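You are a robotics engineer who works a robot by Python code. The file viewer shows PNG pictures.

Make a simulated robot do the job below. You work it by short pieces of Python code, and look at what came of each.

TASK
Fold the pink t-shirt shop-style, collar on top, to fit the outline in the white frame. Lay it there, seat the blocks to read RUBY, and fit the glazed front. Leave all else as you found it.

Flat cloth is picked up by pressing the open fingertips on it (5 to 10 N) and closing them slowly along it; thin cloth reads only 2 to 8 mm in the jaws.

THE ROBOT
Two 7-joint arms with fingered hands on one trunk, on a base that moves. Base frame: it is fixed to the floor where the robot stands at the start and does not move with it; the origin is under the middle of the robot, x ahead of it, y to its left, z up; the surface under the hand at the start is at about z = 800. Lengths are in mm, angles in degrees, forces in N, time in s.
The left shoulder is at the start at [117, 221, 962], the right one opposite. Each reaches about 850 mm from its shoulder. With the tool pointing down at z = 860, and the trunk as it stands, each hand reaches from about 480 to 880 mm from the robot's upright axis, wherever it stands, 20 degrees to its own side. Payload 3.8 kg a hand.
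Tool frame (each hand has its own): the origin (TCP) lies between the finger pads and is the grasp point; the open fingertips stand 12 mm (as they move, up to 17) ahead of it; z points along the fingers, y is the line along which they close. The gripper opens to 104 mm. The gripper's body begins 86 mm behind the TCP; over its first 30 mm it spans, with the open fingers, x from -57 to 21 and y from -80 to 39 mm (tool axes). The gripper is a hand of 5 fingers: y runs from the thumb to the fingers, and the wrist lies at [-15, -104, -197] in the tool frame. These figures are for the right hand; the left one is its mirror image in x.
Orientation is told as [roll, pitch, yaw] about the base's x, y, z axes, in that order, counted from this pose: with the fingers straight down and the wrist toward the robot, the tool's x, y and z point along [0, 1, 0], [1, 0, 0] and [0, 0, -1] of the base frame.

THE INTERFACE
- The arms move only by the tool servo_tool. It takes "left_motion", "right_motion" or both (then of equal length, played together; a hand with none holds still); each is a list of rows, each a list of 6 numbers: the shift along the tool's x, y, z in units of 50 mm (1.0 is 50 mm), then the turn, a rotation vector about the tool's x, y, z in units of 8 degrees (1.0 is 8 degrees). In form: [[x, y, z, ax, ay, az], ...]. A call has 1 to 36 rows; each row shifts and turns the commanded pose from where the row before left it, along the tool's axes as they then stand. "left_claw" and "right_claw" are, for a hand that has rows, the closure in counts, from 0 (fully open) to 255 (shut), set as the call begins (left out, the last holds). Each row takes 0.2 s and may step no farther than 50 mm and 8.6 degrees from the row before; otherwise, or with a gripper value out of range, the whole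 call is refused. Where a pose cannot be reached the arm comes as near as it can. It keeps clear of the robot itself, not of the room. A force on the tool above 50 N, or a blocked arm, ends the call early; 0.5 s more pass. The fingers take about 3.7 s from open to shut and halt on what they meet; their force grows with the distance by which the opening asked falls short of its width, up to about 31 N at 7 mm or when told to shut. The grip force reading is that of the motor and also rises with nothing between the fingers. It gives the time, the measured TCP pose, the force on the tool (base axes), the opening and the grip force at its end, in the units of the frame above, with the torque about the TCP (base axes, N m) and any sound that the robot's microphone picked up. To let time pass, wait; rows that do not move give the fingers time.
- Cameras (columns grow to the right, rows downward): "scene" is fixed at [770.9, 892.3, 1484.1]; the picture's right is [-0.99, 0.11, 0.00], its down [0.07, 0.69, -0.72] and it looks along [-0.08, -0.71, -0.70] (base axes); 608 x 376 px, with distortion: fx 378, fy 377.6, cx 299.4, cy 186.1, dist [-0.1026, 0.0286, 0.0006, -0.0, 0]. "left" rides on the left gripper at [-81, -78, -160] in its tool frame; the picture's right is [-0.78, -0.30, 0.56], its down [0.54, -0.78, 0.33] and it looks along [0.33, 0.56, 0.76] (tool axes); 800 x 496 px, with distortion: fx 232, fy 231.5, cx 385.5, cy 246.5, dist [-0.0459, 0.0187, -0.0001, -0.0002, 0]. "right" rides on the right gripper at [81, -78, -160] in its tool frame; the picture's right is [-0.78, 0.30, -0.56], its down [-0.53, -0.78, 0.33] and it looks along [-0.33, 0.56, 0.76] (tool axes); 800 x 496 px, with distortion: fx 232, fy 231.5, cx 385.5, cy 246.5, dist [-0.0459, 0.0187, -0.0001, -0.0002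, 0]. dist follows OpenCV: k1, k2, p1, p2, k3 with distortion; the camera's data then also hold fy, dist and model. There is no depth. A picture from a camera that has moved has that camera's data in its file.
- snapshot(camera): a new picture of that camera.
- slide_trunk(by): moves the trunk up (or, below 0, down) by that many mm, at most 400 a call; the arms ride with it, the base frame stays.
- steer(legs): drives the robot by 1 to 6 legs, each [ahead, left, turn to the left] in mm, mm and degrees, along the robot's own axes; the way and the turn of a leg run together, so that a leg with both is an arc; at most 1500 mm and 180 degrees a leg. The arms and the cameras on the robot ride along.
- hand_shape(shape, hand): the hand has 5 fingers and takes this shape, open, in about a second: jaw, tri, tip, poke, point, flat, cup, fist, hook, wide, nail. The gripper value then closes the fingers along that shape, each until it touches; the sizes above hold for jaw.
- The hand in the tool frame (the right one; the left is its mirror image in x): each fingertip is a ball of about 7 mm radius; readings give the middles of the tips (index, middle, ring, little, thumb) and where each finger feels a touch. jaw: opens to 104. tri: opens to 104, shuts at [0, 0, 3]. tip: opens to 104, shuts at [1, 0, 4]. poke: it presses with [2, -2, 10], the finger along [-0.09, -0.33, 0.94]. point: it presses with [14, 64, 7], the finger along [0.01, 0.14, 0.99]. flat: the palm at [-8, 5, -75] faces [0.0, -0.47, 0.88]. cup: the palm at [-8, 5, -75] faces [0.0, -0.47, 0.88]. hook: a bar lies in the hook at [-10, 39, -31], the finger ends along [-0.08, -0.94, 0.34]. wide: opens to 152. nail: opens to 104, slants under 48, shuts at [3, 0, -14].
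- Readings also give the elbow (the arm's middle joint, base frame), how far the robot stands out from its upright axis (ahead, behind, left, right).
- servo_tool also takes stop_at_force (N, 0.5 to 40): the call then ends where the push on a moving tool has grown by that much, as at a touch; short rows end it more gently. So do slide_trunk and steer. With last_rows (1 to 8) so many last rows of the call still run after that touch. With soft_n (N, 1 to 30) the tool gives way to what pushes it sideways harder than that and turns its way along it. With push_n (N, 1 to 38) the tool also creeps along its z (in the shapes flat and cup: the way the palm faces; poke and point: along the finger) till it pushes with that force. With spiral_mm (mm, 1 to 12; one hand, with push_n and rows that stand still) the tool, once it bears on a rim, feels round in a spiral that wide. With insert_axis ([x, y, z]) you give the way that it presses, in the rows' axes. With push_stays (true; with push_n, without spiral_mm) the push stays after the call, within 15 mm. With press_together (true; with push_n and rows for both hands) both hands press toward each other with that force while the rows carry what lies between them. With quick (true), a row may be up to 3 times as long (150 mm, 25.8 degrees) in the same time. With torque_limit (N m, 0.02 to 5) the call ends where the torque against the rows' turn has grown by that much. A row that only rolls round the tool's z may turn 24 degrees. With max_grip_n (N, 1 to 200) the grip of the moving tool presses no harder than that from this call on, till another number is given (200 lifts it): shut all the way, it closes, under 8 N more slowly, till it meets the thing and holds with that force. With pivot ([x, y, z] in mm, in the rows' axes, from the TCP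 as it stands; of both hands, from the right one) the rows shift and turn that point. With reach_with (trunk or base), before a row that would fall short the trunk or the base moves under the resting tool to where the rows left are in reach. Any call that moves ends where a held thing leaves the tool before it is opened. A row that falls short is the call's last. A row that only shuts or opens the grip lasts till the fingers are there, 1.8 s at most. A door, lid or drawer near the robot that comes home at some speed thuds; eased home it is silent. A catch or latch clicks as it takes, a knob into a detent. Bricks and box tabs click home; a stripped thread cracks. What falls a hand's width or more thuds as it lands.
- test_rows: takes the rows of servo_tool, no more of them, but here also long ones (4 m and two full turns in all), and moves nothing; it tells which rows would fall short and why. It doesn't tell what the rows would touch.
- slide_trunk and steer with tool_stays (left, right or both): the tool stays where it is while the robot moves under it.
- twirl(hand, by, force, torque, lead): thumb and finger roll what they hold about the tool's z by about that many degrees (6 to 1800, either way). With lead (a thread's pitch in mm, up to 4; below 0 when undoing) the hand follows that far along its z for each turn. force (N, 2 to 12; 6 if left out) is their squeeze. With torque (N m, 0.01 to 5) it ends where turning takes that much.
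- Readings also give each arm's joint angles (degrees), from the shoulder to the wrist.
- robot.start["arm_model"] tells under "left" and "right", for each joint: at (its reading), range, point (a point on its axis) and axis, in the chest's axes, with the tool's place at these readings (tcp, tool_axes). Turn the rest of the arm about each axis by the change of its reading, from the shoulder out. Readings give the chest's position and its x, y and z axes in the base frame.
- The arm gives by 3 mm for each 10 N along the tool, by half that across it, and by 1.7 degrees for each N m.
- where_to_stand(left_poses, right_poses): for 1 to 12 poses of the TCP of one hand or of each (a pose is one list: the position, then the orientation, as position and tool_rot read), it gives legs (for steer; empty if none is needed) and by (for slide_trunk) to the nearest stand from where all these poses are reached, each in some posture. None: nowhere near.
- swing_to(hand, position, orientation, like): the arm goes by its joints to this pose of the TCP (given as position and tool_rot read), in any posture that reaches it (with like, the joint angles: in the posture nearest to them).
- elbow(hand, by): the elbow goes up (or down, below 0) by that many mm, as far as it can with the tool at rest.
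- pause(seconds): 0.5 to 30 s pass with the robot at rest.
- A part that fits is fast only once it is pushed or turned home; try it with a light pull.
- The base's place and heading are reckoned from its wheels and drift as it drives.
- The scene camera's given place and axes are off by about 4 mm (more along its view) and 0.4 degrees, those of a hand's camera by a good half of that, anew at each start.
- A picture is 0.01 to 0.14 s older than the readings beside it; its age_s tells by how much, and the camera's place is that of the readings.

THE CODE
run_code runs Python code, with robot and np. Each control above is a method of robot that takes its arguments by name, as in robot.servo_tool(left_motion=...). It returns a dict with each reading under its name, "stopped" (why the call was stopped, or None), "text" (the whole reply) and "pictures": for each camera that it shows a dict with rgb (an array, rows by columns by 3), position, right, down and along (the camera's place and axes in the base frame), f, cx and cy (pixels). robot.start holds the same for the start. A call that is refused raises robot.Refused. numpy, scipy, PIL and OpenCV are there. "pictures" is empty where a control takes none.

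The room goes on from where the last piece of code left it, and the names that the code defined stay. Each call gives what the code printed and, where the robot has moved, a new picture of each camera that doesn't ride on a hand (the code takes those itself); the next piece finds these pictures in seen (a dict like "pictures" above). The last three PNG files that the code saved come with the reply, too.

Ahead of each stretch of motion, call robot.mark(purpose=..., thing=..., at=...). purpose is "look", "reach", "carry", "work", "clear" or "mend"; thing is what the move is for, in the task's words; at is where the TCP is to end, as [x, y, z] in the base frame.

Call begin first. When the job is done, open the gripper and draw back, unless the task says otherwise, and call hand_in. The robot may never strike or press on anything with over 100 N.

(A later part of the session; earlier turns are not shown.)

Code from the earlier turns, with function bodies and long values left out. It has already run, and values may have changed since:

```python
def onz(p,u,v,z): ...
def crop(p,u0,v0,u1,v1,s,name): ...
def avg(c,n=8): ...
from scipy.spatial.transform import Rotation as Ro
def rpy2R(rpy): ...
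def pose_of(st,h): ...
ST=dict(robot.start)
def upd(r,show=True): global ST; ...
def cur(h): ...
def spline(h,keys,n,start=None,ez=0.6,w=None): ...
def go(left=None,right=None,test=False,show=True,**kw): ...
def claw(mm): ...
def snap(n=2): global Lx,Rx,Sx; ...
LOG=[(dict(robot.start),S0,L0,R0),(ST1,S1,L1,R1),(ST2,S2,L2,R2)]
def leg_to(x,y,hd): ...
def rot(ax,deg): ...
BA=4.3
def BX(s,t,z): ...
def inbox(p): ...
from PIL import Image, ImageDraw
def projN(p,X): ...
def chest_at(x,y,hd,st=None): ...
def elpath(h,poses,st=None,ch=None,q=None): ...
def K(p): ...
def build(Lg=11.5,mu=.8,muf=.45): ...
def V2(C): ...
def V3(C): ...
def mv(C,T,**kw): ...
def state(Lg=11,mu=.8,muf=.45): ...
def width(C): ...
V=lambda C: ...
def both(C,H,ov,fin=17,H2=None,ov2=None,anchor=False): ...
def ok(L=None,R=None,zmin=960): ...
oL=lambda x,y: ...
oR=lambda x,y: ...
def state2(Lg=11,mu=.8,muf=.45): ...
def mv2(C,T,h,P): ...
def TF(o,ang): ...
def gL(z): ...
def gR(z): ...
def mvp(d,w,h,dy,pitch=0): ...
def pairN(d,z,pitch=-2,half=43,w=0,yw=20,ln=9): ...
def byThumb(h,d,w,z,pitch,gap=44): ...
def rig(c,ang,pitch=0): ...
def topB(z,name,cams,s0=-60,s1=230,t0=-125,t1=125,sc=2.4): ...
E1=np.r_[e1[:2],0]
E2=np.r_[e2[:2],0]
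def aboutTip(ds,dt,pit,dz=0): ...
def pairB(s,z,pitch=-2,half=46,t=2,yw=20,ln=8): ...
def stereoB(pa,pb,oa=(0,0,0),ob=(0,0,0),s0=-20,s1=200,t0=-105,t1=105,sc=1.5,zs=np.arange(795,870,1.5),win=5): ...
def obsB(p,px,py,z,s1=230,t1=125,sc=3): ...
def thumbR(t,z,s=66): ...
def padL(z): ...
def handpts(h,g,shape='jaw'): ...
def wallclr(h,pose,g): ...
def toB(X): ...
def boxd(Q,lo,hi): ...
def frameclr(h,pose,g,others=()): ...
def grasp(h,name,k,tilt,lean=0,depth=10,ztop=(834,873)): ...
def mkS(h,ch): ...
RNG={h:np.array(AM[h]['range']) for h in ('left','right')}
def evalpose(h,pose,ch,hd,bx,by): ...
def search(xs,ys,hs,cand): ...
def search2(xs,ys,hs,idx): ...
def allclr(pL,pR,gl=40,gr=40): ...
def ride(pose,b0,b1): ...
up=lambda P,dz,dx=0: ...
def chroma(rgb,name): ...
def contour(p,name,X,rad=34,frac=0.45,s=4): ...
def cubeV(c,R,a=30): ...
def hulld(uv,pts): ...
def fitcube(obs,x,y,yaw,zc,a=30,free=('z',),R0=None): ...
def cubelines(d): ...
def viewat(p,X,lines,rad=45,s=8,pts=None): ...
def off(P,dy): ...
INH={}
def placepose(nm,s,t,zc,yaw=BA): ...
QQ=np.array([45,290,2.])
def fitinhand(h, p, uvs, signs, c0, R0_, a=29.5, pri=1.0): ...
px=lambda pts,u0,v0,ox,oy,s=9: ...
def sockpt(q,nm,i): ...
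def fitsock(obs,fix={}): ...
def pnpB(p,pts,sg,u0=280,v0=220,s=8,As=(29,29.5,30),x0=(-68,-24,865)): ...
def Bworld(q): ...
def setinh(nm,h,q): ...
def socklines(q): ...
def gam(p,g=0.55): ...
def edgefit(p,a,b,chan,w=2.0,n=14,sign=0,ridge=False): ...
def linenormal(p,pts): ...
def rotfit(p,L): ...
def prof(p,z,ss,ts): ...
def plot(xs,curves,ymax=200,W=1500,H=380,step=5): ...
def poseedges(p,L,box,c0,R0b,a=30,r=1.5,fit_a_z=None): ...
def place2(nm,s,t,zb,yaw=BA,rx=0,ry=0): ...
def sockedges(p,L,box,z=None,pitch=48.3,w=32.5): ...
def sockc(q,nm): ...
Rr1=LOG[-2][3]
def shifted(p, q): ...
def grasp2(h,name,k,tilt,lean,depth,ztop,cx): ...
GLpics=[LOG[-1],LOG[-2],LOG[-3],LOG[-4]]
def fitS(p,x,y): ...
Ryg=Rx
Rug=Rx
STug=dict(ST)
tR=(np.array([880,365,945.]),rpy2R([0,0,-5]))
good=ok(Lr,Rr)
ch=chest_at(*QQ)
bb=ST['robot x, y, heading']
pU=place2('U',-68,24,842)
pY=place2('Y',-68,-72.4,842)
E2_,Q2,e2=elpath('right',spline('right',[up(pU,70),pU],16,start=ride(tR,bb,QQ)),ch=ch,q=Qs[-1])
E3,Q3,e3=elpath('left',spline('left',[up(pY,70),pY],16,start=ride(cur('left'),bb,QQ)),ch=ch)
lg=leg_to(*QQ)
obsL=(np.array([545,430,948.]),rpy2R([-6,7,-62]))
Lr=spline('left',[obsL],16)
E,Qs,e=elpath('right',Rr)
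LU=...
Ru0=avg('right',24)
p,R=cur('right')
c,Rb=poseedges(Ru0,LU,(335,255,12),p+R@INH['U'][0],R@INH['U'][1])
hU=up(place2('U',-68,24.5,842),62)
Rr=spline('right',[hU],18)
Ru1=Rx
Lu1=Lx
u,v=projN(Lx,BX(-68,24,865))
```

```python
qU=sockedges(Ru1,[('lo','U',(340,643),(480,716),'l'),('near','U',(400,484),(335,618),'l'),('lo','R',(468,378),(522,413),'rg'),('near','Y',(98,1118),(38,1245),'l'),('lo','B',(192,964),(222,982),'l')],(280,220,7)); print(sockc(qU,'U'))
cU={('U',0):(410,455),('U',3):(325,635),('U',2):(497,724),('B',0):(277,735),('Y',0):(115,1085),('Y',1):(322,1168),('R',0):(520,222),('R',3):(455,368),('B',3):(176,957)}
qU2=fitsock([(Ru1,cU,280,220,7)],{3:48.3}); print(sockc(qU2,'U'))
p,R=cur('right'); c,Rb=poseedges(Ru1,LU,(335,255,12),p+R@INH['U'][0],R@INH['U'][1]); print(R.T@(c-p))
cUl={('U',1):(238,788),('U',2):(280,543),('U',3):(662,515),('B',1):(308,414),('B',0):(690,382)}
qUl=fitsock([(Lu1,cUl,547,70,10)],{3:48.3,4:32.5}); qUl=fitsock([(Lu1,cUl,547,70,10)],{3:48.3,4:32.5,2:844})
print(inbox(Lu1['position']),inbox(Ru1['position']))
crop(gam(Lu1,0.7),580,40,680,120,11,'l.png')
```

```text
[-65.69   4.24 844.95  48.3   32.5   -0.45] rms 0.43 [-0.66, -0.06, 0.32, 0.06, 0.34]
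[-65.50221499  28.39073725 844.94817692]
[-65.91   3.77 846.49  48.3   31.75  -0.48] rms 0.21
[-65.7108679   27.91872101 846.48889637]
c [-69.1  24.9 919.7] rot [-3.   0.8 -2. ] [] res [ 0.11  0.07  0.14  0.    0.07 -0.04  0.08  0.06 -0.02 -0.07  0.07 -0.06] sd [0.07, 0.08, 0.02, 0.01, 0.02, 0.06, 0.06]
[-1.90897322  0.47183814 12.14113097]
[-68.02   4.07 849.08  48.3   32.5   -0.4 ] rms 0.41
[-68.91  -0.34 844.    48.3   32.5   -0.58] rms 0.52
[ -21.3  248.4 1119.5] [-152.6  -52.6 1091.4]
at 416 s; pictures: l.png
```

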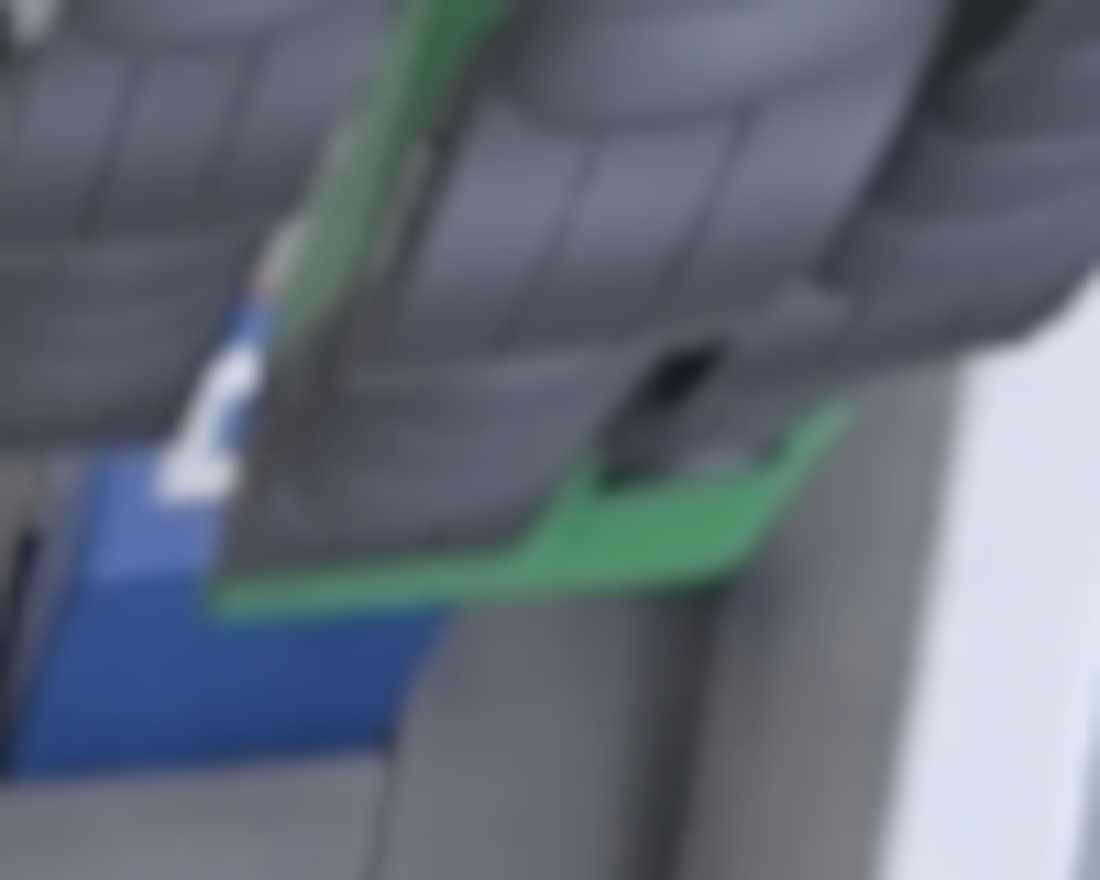

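```python
p,R=cur('right')
pg,Rg=pose_of(STug,'right'); poseedges(Rug,[l for i,l in enumerate(LU) if i not in(1,)],(335,255,12),pg+Rg@INH['U'][0],Rg@INH['U'][1])
Rb_=rot([0,0,1],BA)@Ro.from_rotvec(np.radians([-2.3,0.5,-1.8])).as_matrix()
INH['U']=(np.array([-1.85,0.2,12.3]),R.T@Rb_)
pU1=place2('U',-65.6,28.1,850,BA-0.45,rx=-0.8); print(pU1[0])
Rr=spline('right',[up(pU1,28),pU1],7,w=[1,1.2])
E,Qs,e=elpath('right',Rr); print(E[-1])
if E[-1][2]>905:
    robot.mark(purpose='carry',thing='block U',at=pU1[0].round().tolist())
    go(None,Rr,stop_at_force=4)
    snap(24); Ru2=Rx; Lu2=Lx
    crop(gam(Rx,0.7),300,220,420,380,8,'r.png'); crop(gam(Lx,0.7),547,70,647,170,10,'l.png')
```

```text
c [369.1 166.5 815.7] rot [  -0.6    3.7 -142.1] [] res [ 0.18  0.02  0.04  0.01  0.13  0.02 -0.07 -0.02  0.06 -0.02] sd [0.06, 0.02, 0.01, 0.17, 0.07, 0.06]
[520.52020958 237.10645366 877.26551108]
[ 385.43580288 -129.43641775  942.94267569]
t 418.2 stopped: None
  left [635.5, 467.4, 944.4] [-5.8, 7.0, -43.4] F [-0.2, -0.3, -0.5] gap 24.4 gf 17.7 el [354.1, 725.0, 1024.8] q [129.9, 49.6, -81.4, 89.5, 107.5, -81.6, 0.7]
  right [520.5, 237.1, 877.3] [-0.7, -1.2, 94.9] F [-0.7, 0.4, 0.4] gap 22.8 gf 18.3 el [384.9, -130.0, 946.0] q [105.4, 50.9, -61.9, 113.6, 113.1, -78.6, -28.9]
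 extra {'left_touch': [[-5.2, 13.8, 5.2], [11.7, 14.5, 4.2], None, None, [-0.2, -16.0, 1.3]], 'right_touch': [[6.7, 15.5, 3.3], [-10.4, 14.7, 4.0], None, None, [0.5, -16.2, 2.9]], "right joints allow a turn about the tool's z of": [210.0, -140.0], 'stops so far': 1}
at 418 s; pictures: scene, r.png, l.png
```

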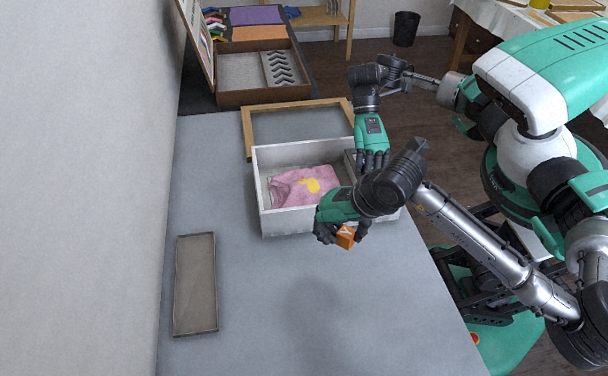

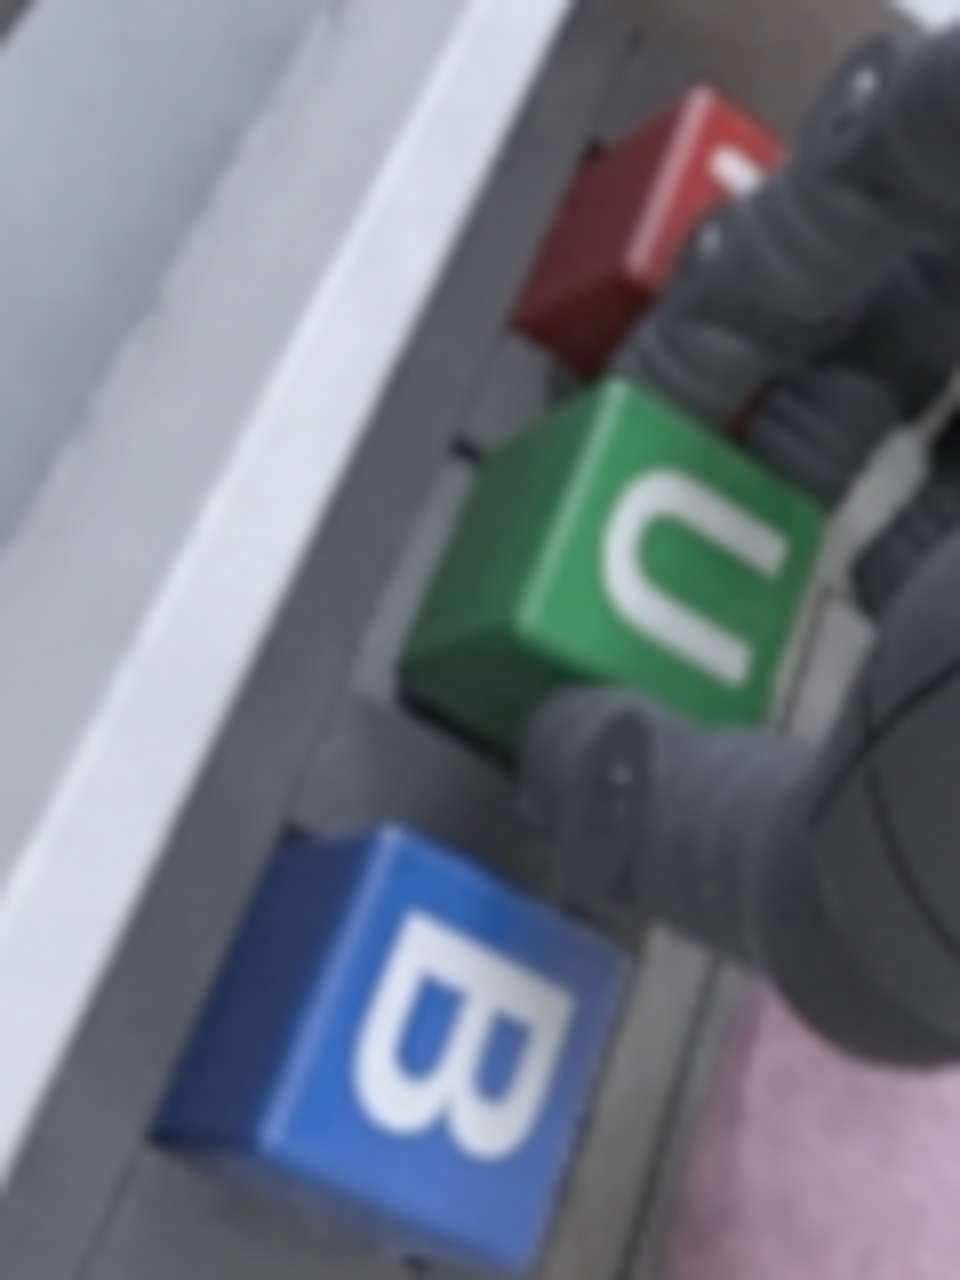

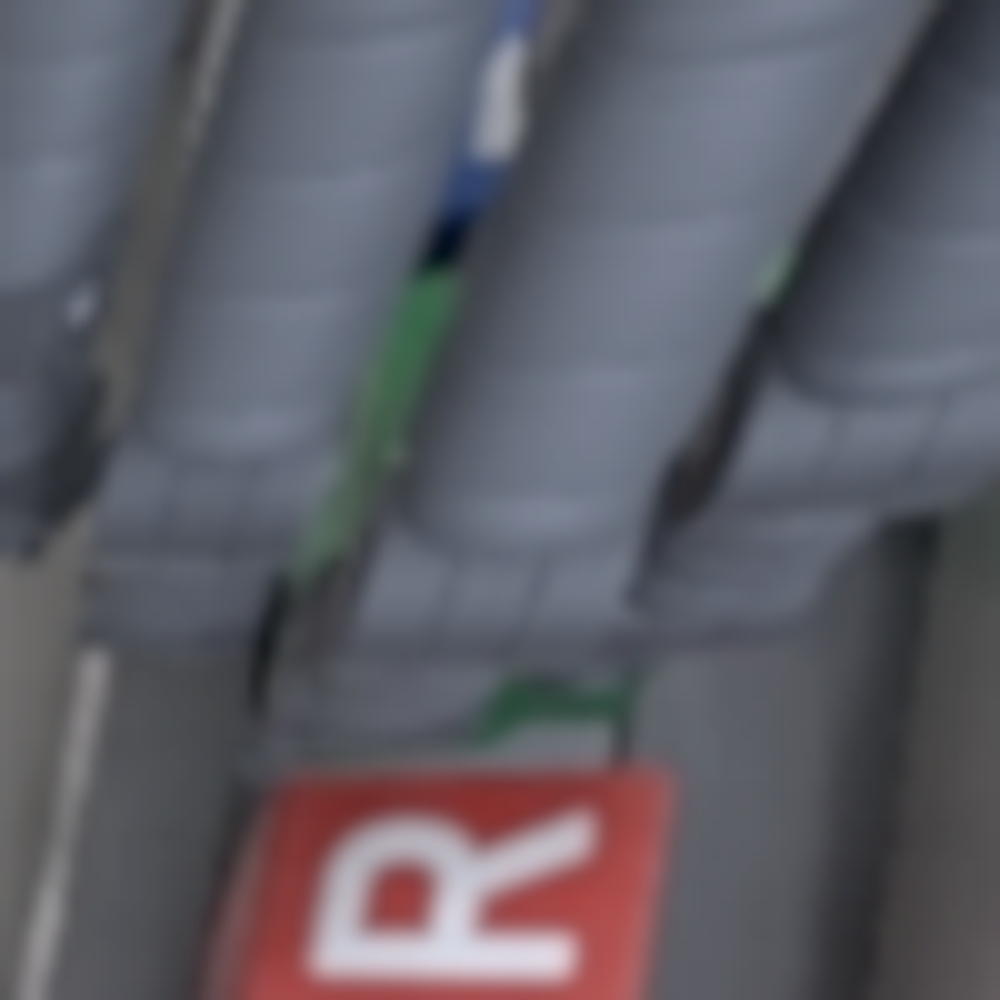

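```python
def ontoB(p,pts,z): return toB(np.array([onz(p,u,v,z) for u,v in pts]))
def eB(p,a,b,box,ch,z,**kw):
    Q=ontoB(p,edgefit(p,*px([a,b],box[0],box[1],0,0,box[2]),ch,**kw),z); return Q[[0,-1],:2].round(1).tolist(),Q.mean(0)[:2].round(2)
bx_=(300,220,8); z=846
print('near rim',eB(Ru2,(440,480),(362,665),bx_,'l',z,w=1.3))
print('blk near',eB(Ru2,(470,490),(408,640),bx_,'gr',z,w=1.5))
print('lo rim',eB(Ru2,(362,695),(385,706),bx_,'l',z,w=1.5))
print('lo R',eB(Ru2,(520,330),(575,368),bx_,'rg',z))
print('lo R',eB(Ru2,(520,330),(575,368),bx_,'r',z))
print('blk lo',eB(Ru2,(420,690),(505,745),bx_,'gr',z))
print(ontoB(Ru2,px([(455,437),(283,822),(147,1140),(590,143),(510,325),(355,692)],300,220,0,0,8),z).round(1))
bl_=(547,70,10); zl=846
print('L blk hi',eB(Lu2,(525,718),(605,714),bl_,'gr',zl))
print('L hi rim',eB(Lu1,(250,787),(270,785),bl_,'l',zl,w=1.5),eB(Lu1,(345,412),(660,385),bl_,'b',zl))
print('L far rim',eB(Lu1,(272,580),(243,770),bl_,'l',zl), 'near',ontoB(Lu1,px([(662,515),(632,750),(690,382)],547,70,0,0,10),zl).round(1))
print('L blk corner',ontoB(Lu2,px([(635,712),(645,680)],547,70,0,0,10),zl).round(1))
print(inbox(Lu2['position']),inbox(Ru2['position']))
p,R=cur('right'); c,Rb=poseedges(Ru2,LU,(335,255,12),p+R@INH['U'][0],R@INH['U'][1]); print(R.T@(c-p))
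```

```text
near rim ([[-81.2, 38.4], [-81.4, 14.5]], array([-81.51,  26.19]))
blk near ([[-77.1, 39.4], [-77.0, 19.6]], array([-77.05,  29.36]))
lo rim ([[-79.4, 11.9], [-76.4, 11.8]], array([-77.89,  11.83]))
lo R ([[-79.3, 61.4], [-70.7, 60.4]], array([-74.99,  61.08]))
lo R ([[-79.4, 60.8], [-70.6, 60.9]], array([-75.02,  60.91]))
blk lo ([[-73.4, 14.6], [-61.2, 14.4]], array([-67.33,  14.66]))
[[-81.5  44.2 846. ]
 [-81.9  -4.2 846. ]
 [-81.6 -36.1 846. ]
 [-80.7  91.9 846. ]
 [-80.7  61.4 846. ]
 [-80.3  11.5 846. ]]
L blk hi ([[-76.0, 35.1], [-82.4, 34.9]], array([-79.19,  34.8 ]))
L hi rim ([[-53.2, 42.4], [-55.0, 42.2]], array([-54.06,  42.29])) ([[-56.0, -7.0], [-82.6, -7.7]], array([-69.51,  -7.43]))
L far rim ([[-52.6, 15.1], [-51.9, 40.0]], array([-52.04,  27.54])) near [[-84.5   9.7 846. ]
 [-85.   38.8 846. ]
 [-85.   -7.2 846. ]]
L blk corner [[-84.7  34.  846. ]
 [-85.1  30.1 846. ]]
[ -21.3  248.4 1119.7] [-148.7  -53.7 1034.4]
c [-65.2  27.6 866.2] rot [-1.3 -3.4 -1.3] [] res [ 0.14  0.07  0.2  -0.09 -0.03  0.   -0.14  0.14 -0.02 -0.04  0.08 -0.08] sd [0.06, 0.05, 0.02, 0.01, 0.07, 0.06, 0.13]
[-2.24593948 -0.43562816 11.13157035]
at 418 s; pictures: none, as the robot has not moved
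```

```python
p,R=cur('right')
d=np.r_[(E2*0.85+E1*(-0.9))[:2],0]
Rr=[(p+d+[0,0,-1.5],R)]+[(p+d+[0,0,-1.5-1.6*i],R) for i in range(1,9)]
robot.mark(purpose='carry',thing='block U',at=(p+d+[0,0,-10]).round().tolist())
r=go(None,Rr,stop_at_force=5)
snap(24); Ru3=Rx; Lu3=Lx
crop(gam(Rx,0.7),300,210,420,380,7,'r.png'); crop(gam(Lx,0.7),547,70,647,170,9,'l.png')
```

```text
t 420.4 stopped: stopped in row 8 (right hand): the force on the tool changed by as much as was asked; the commanded pose now lies on the row's line, as far along as the tool got
  left [635.3, 467.3, 944.5] [-5.8, 7.0, -43.4] F [-0.3, -0.1, -0.4] gap 24.1 gf 17.6 el [354.2, 724.9, 1024.0] q [130.0, 49.6, -81.4, 89.5, 107.5, -81.7, 0.7]
  right [519.9, 237.7, 869.4] [-0.9, -1.6, 94.9] F [-0.9, 0.0, 1.8] gap 23.1 gf 18.7 el [382.1, -133.1, 944.0] q [105.4, 51.9, -63.2, 114.5, 113.1, -76.8, -29.6]
 extra {'left_touch': [[-6.2, 13.9, 4.5], [11.3, 15.1, 3.6], None, None, [0.6, -15.9, 1.9]], 'right_touch': [[7.3, 15.2, 3.8], [-11.1, 17.2, 3.2], None, None, [0.3, -16.1, 3.0]], "right joints allow a turn about the tool's z of": [210.0, -150.0], 'stops so far': 1, 'stopped in row 8 (right hand)': "the force on the tool changed by as much as was asked; the commanded pose now lies on the row's line, as far along as the tool got"}
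at 420 s; pictures: scene, r.png, l.png
```

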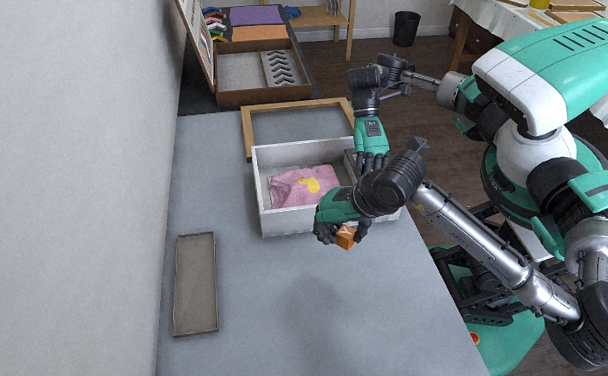

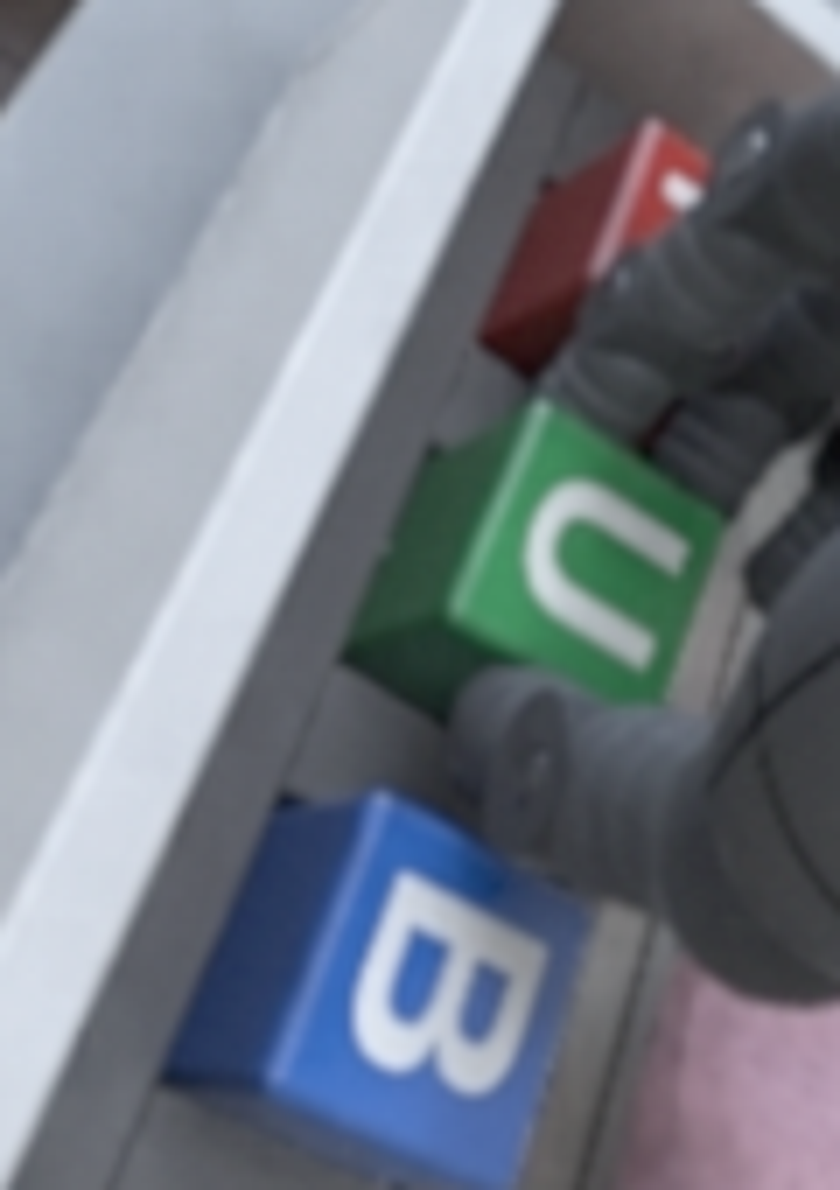

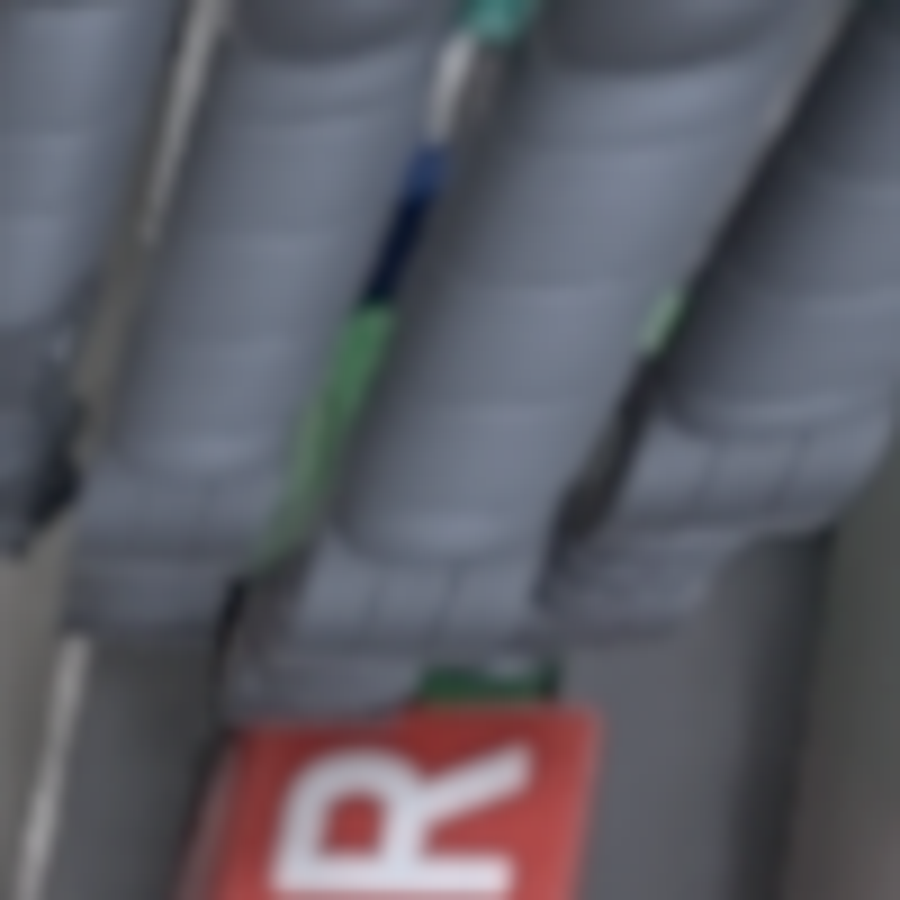

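```python
p,R=cur('right'); d=np.r_[(E2*-0.7)[:2],0]
Rr=[(p+d+[0,0,0.5],R),(p+d+[0,0,0.8],R),(p+d+[0,0,1.5],R),(p+d+[0,0,5],R),(p+d+[0,0,11],R),(p+d+[0,0,20],R),(p+d+[0,0,30],R),(p+d+[0,0,38],R)]
robot.mark(purpose='clear',thing='block U',at=Rr[-1][0].round().tolist())
r=go(None,Rr,right_claw=claw(31.8))
snap(16)
crop(gam(Rx,0.7),290,210,420,390,7,'r.png'); crop(gam(Lx,0.7),527,70,647,210,8,'l.png')
```

```text
t 423.1 stopped: None
  left [635.5, 467.3, 944.4] [-5.8, 7.0, -43.4] F [-0.3, -0.2, -0.4] gap 24.1 gf 18.0 el [354.2, 724.9, 1024.0] q [130.0, 49.6, -81.4, 89.5, 107.5, -81.7, 0.7]
  right [519.6, 237.4, 907.4] [-0.9, -1.5, 94.9] F [-0.9, 0.4, 0.2] gap 32.3 gf 0.0 el [390.0, -124.8, 958.1] q [109.0, 49.5, -60.6, 111.6, 115.6, -81.0, -27.4]
 extra {'left_touch': [[-5.6, 14.8, 3.8], [11.3, 13.9, 3.9], None, None, [0.0, -15.0, 1.8]], "right joints allow a turn about the tool's z of": [210.0, -140.0], 'stops so far': 1}
at 423 s; pictures: scene, r.png, l.png
```

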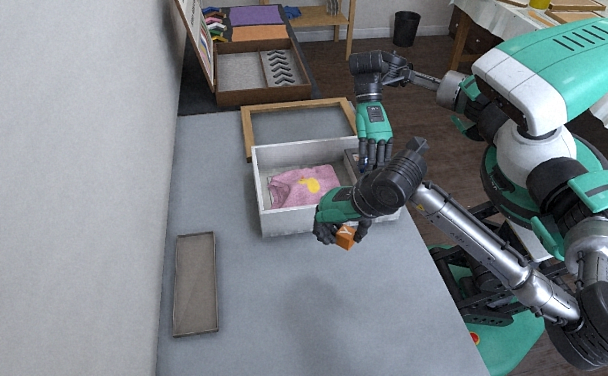

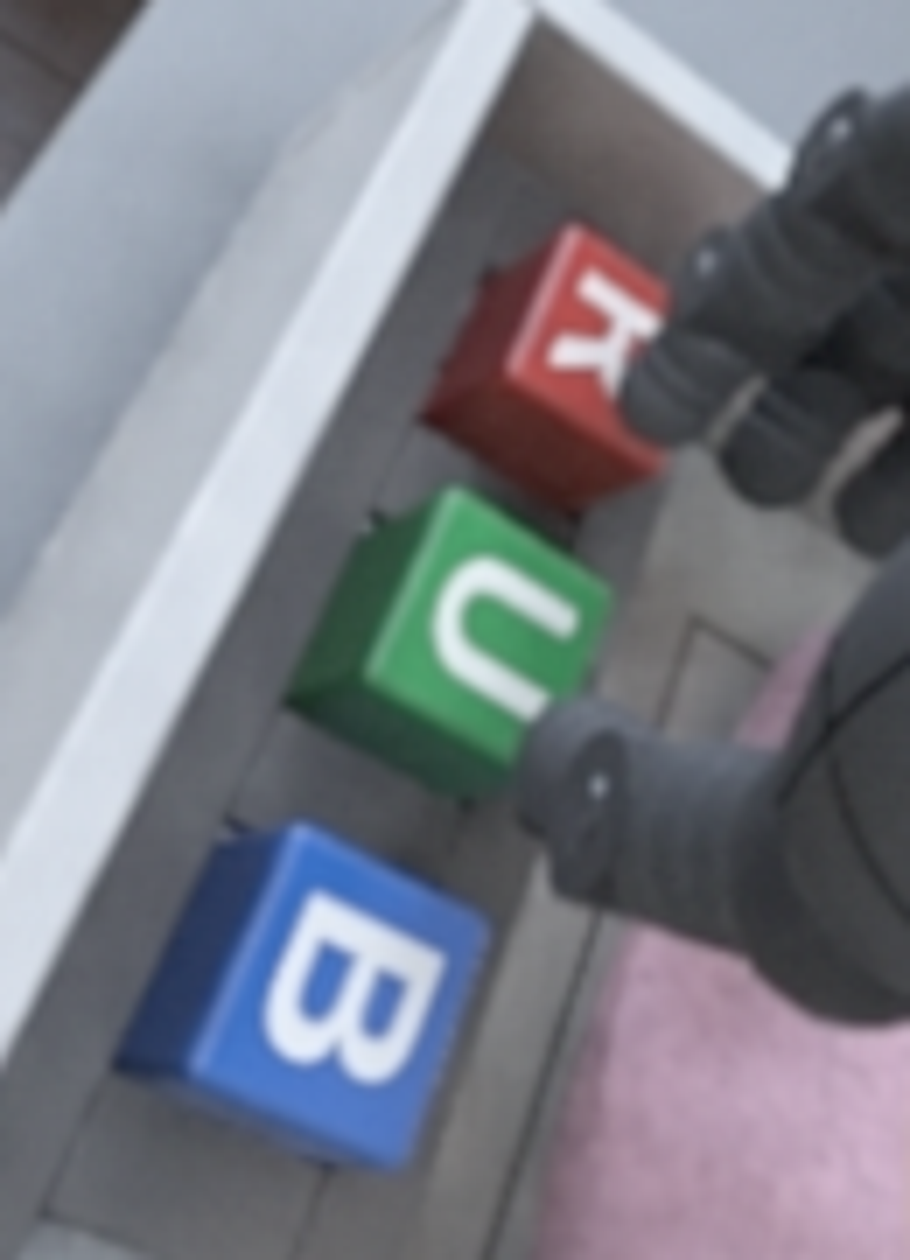

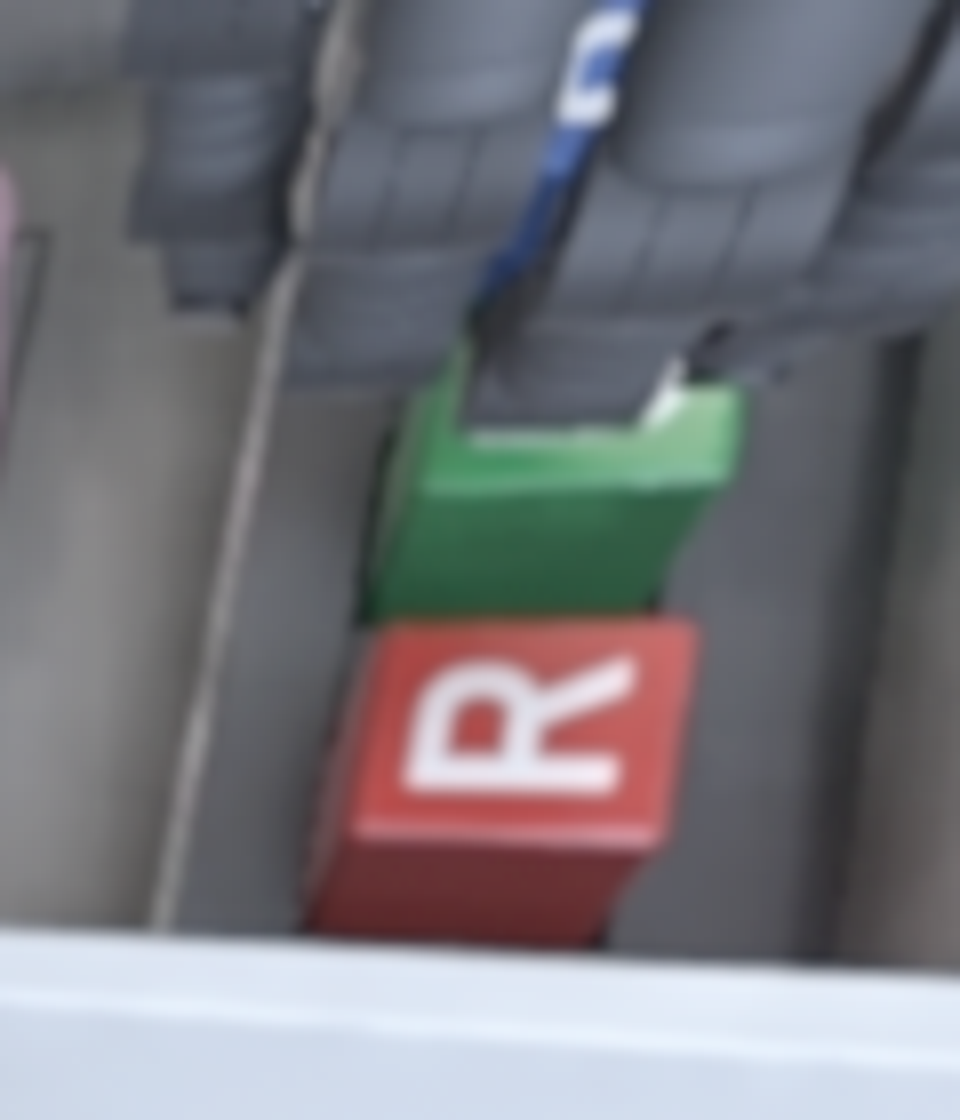

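```python
Image.fromarray(gam(Rr1,0.8)['rgb']).resize((1600,992),Image.BICUBIC).save('r.png')
Image.fromarray(gam(Ru1,0.8)['rgb']).resize((1600,992),Image.BICUBIC).save('r0.png')
Image.fromarray(gam(LOG[0][3],0.8)['rgb']).resize((1600,992),Image.BICUBIC).save('l.png')
print(LOG[0][3]['position'],LOG[1][3]['position'])
```

```text
[ 417.4  147.2 1184. ] [ 453.8   34.1 1104.5]
at 423 s; pictures: r.png, r0.png, l.png
```

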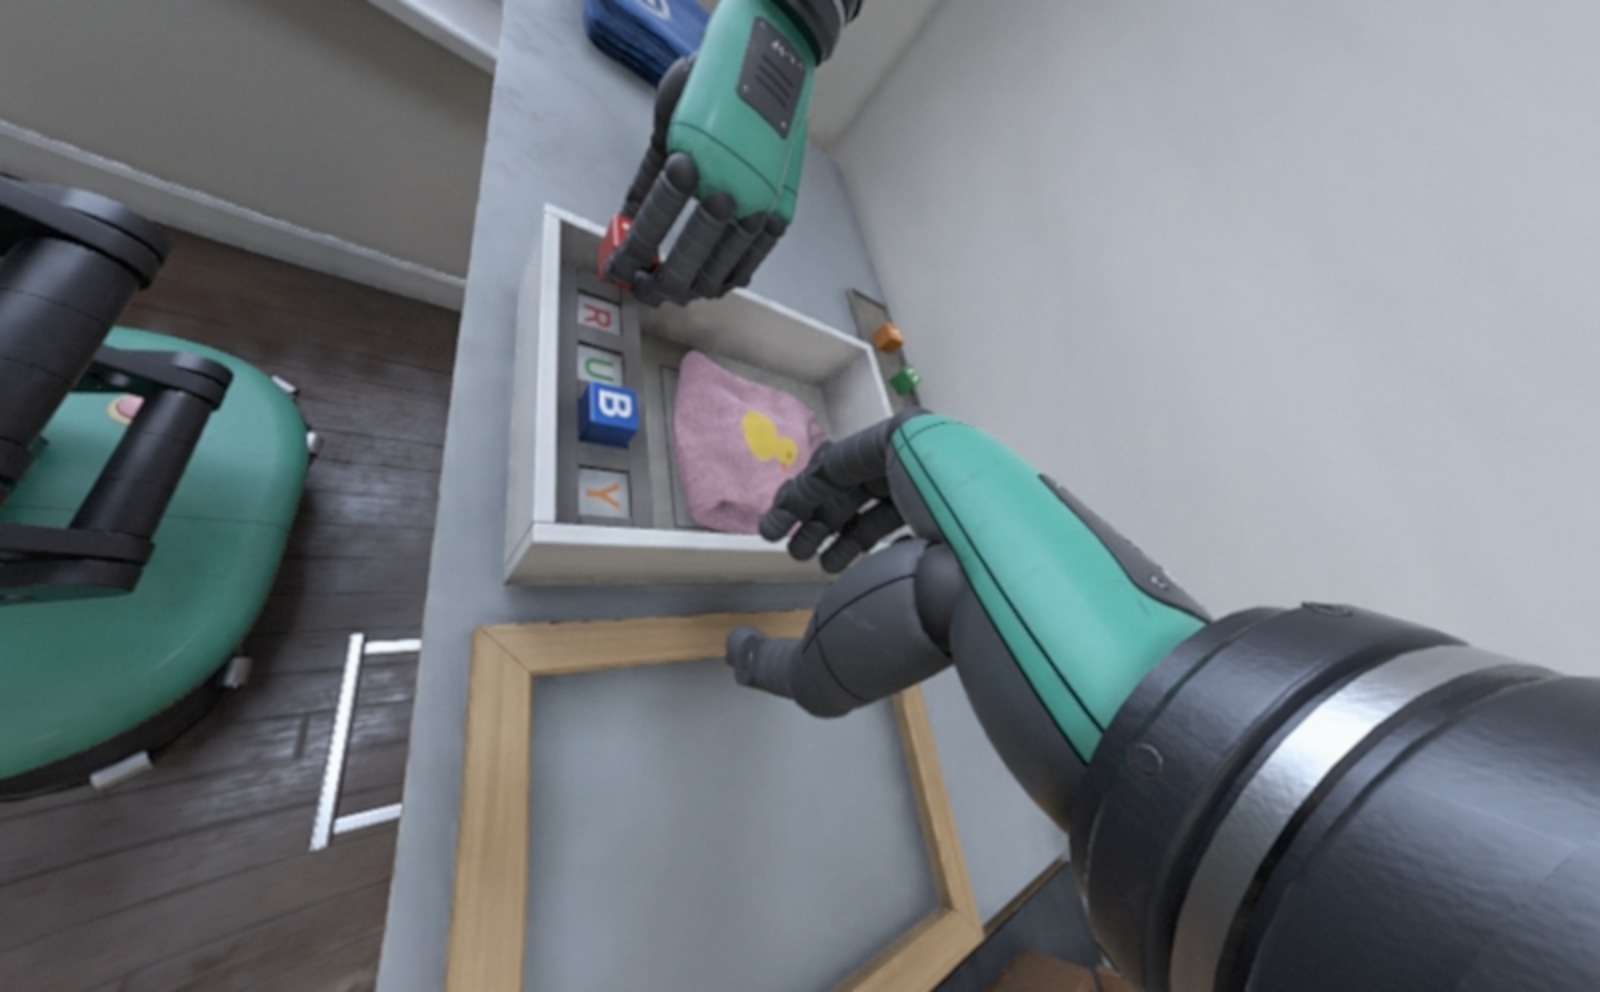

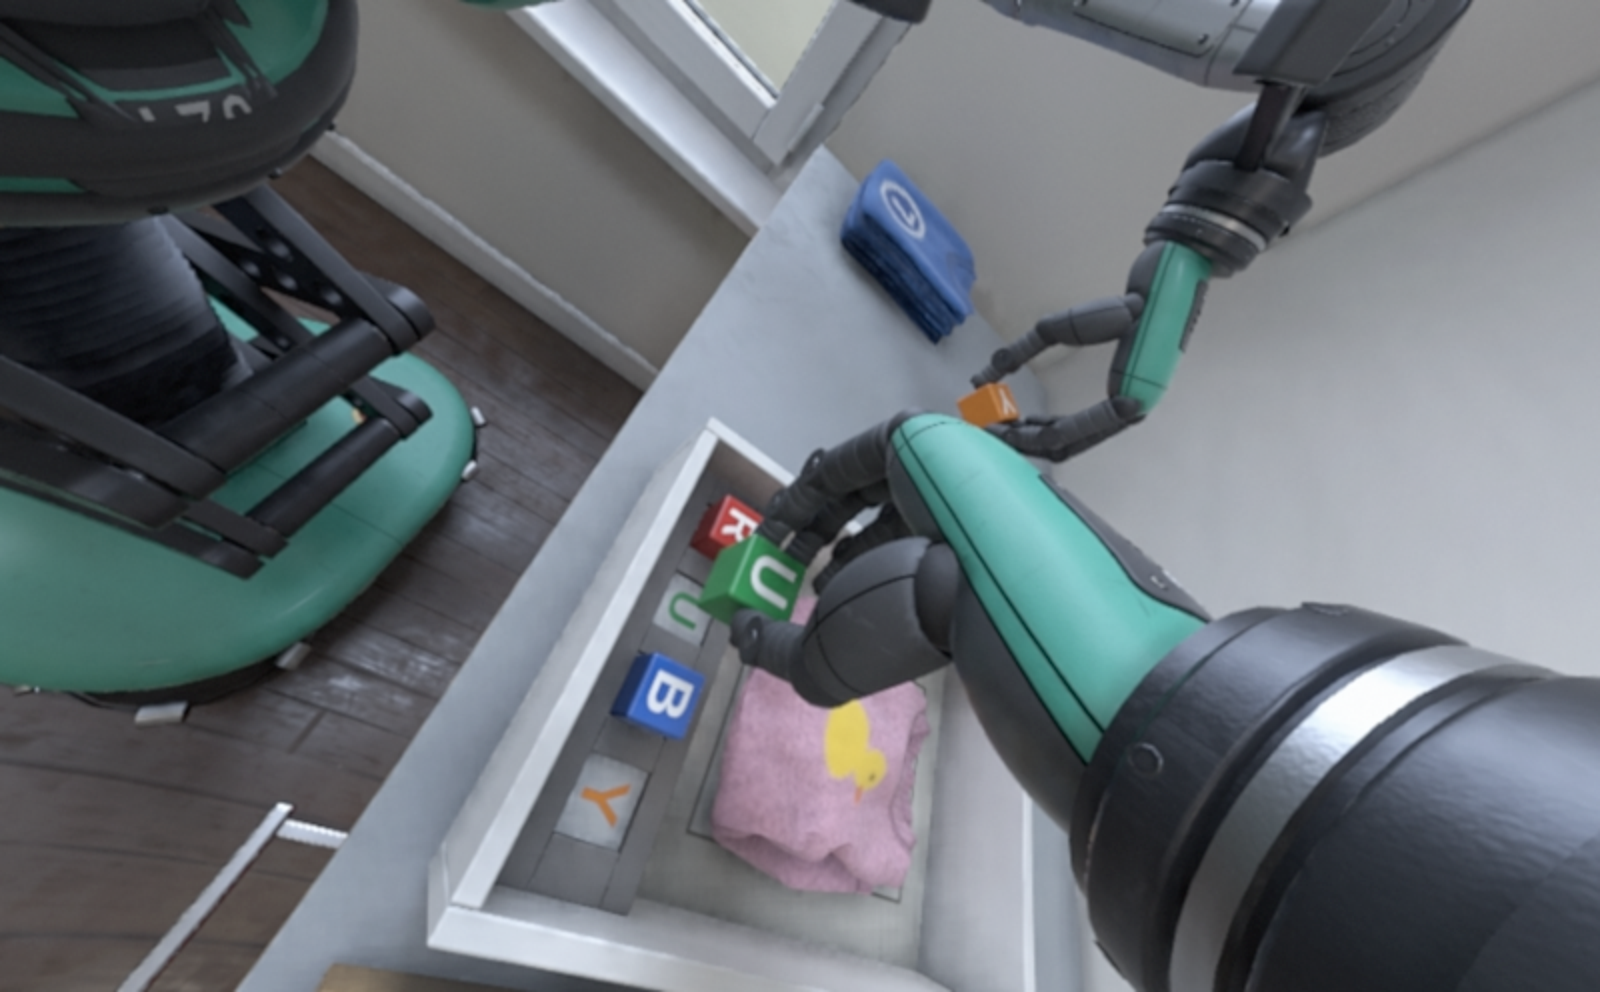

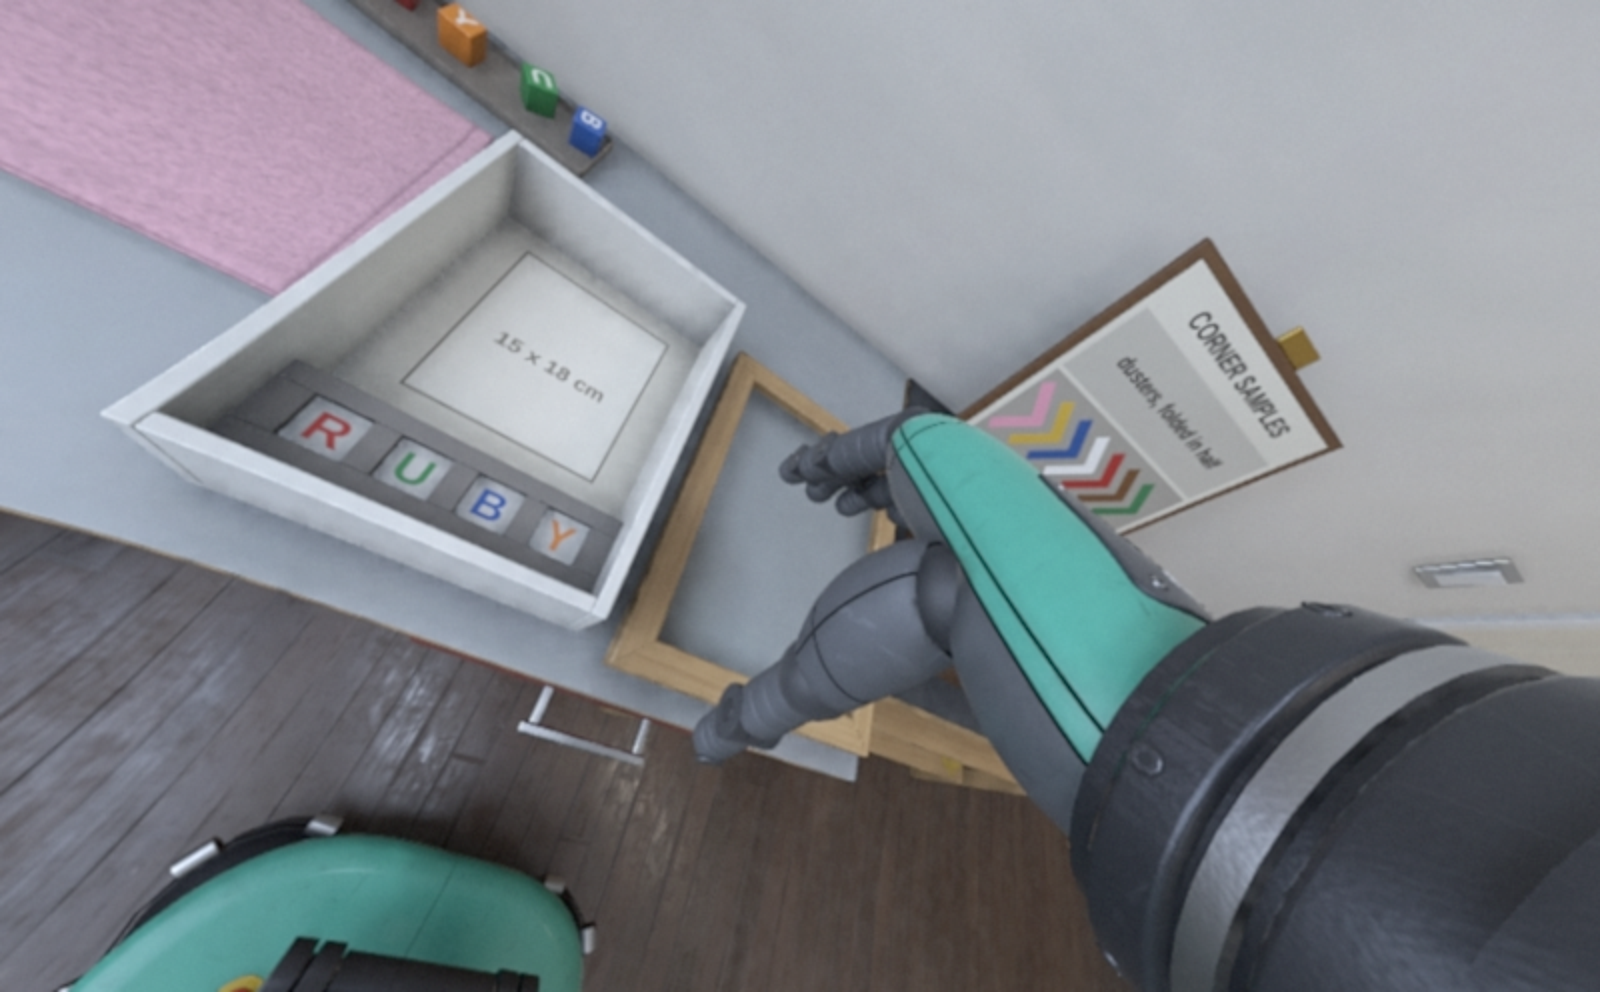

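```python
for i,e in enumerate(LOG[-20:]): print(len(LOG)-20+i,e[0]['time_s'],e[0]['robot x, y, heading'],np.round(e[2]['position']),np.round(e[3]['position']))
G0=GLpics[0]
crop(gam(G0[3],0.8),300,200,500,496,4,'r.png')
crop(gam(Ryg,0.8),400,380,580,496,8,'r0.png')
Image.fromarray(gam(G0[2],0.8)['rgb']).resize((1600,992),Image.BICUBIC).save('l.png')
```

```text
100 363.3 [45.5, 291.0, 1.5] [ 449.  449. 1120.] [ 456.   82. 1017.]
101 365.0 [45.5, 291.1, 1.5] [ 449.  449. 1120.] [ 422.   82. 1003.]
102 366.7 [45.5, 291.0, 1.5] [ 449.  449. 1120.] [ 422.   81. 1001.]
103 369.3 [45.5, 291.0, 1.5] [ 449.  449. 1120.] [421.  82. 996.]
104 374.6 [45.5, 291.1, 1.5] [ 448.  342. 1084.] [ 449.    8. 1108.]
105 376.5 [45.5, 291.1, 1.5] [ 447.  346. 1050.] [ 448.    8. 1108.]
106 379.1 [45.5, 291.1, 1.5] [ 448.  343. 1037.] [ 448.    8. 1108.]
107 385.8 [45.5, 291.1, 1.5] [ 700.  210. 1110.] [ 640.  155. 1095.]
108 390.1 [205.6, 402.2, 10.4] [ 873.  416. 1067.] [ 814.  354. 1095.]
109 393.5 [205.6, 402.2, 10.4] [ 885.  417. 1008.] [ 814.  354. 1095.]
110 393.5 [205.6, 402.2, 10.4] [ 885.  417. 1008.] [ 814.  354. 1095.]
111 395.2 [205.6, 402.2, 10.4] [ 877.  468. 1034.] [ 814.  354. 1095.]
112 398.4 [205.6, 402.3, 10.4] [ 877.  467. 1008.] [ 814.  354. 1095.]
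113 402.3 [205.6, 402.2, 10.4] [ 678.  642. 1120.] [ 945.  523. 1043.]
114 406.8 [205.6, 402.2, 10.4] [ 677.  642. 1120.] [954. 522. 988.]
115 411.5 [43.8, 292.7, 1.7] [ 550.  461. 1119.] [ 653.  255. 1104.]
116 415.5 [43.8, 292.8, 1.7] [ 550.  461. 1120.] [ 442.  151. 1091.]
117 418.2 [43.8, 292.8, 1.7] [ 550.  461. 1120.] [ 446.  150. 1034.]
118 420.4 [43.8, 292.8, 1.7] [ 550.  460. 1120.] [ 444.  149. 1026.]
119 423.1 [43.8, 292.8, 1.7] [ 550.  460. 1120.] [ 444.  150. 1064.]
at 423 s; pictures: r.png, r0.png, l.png
```

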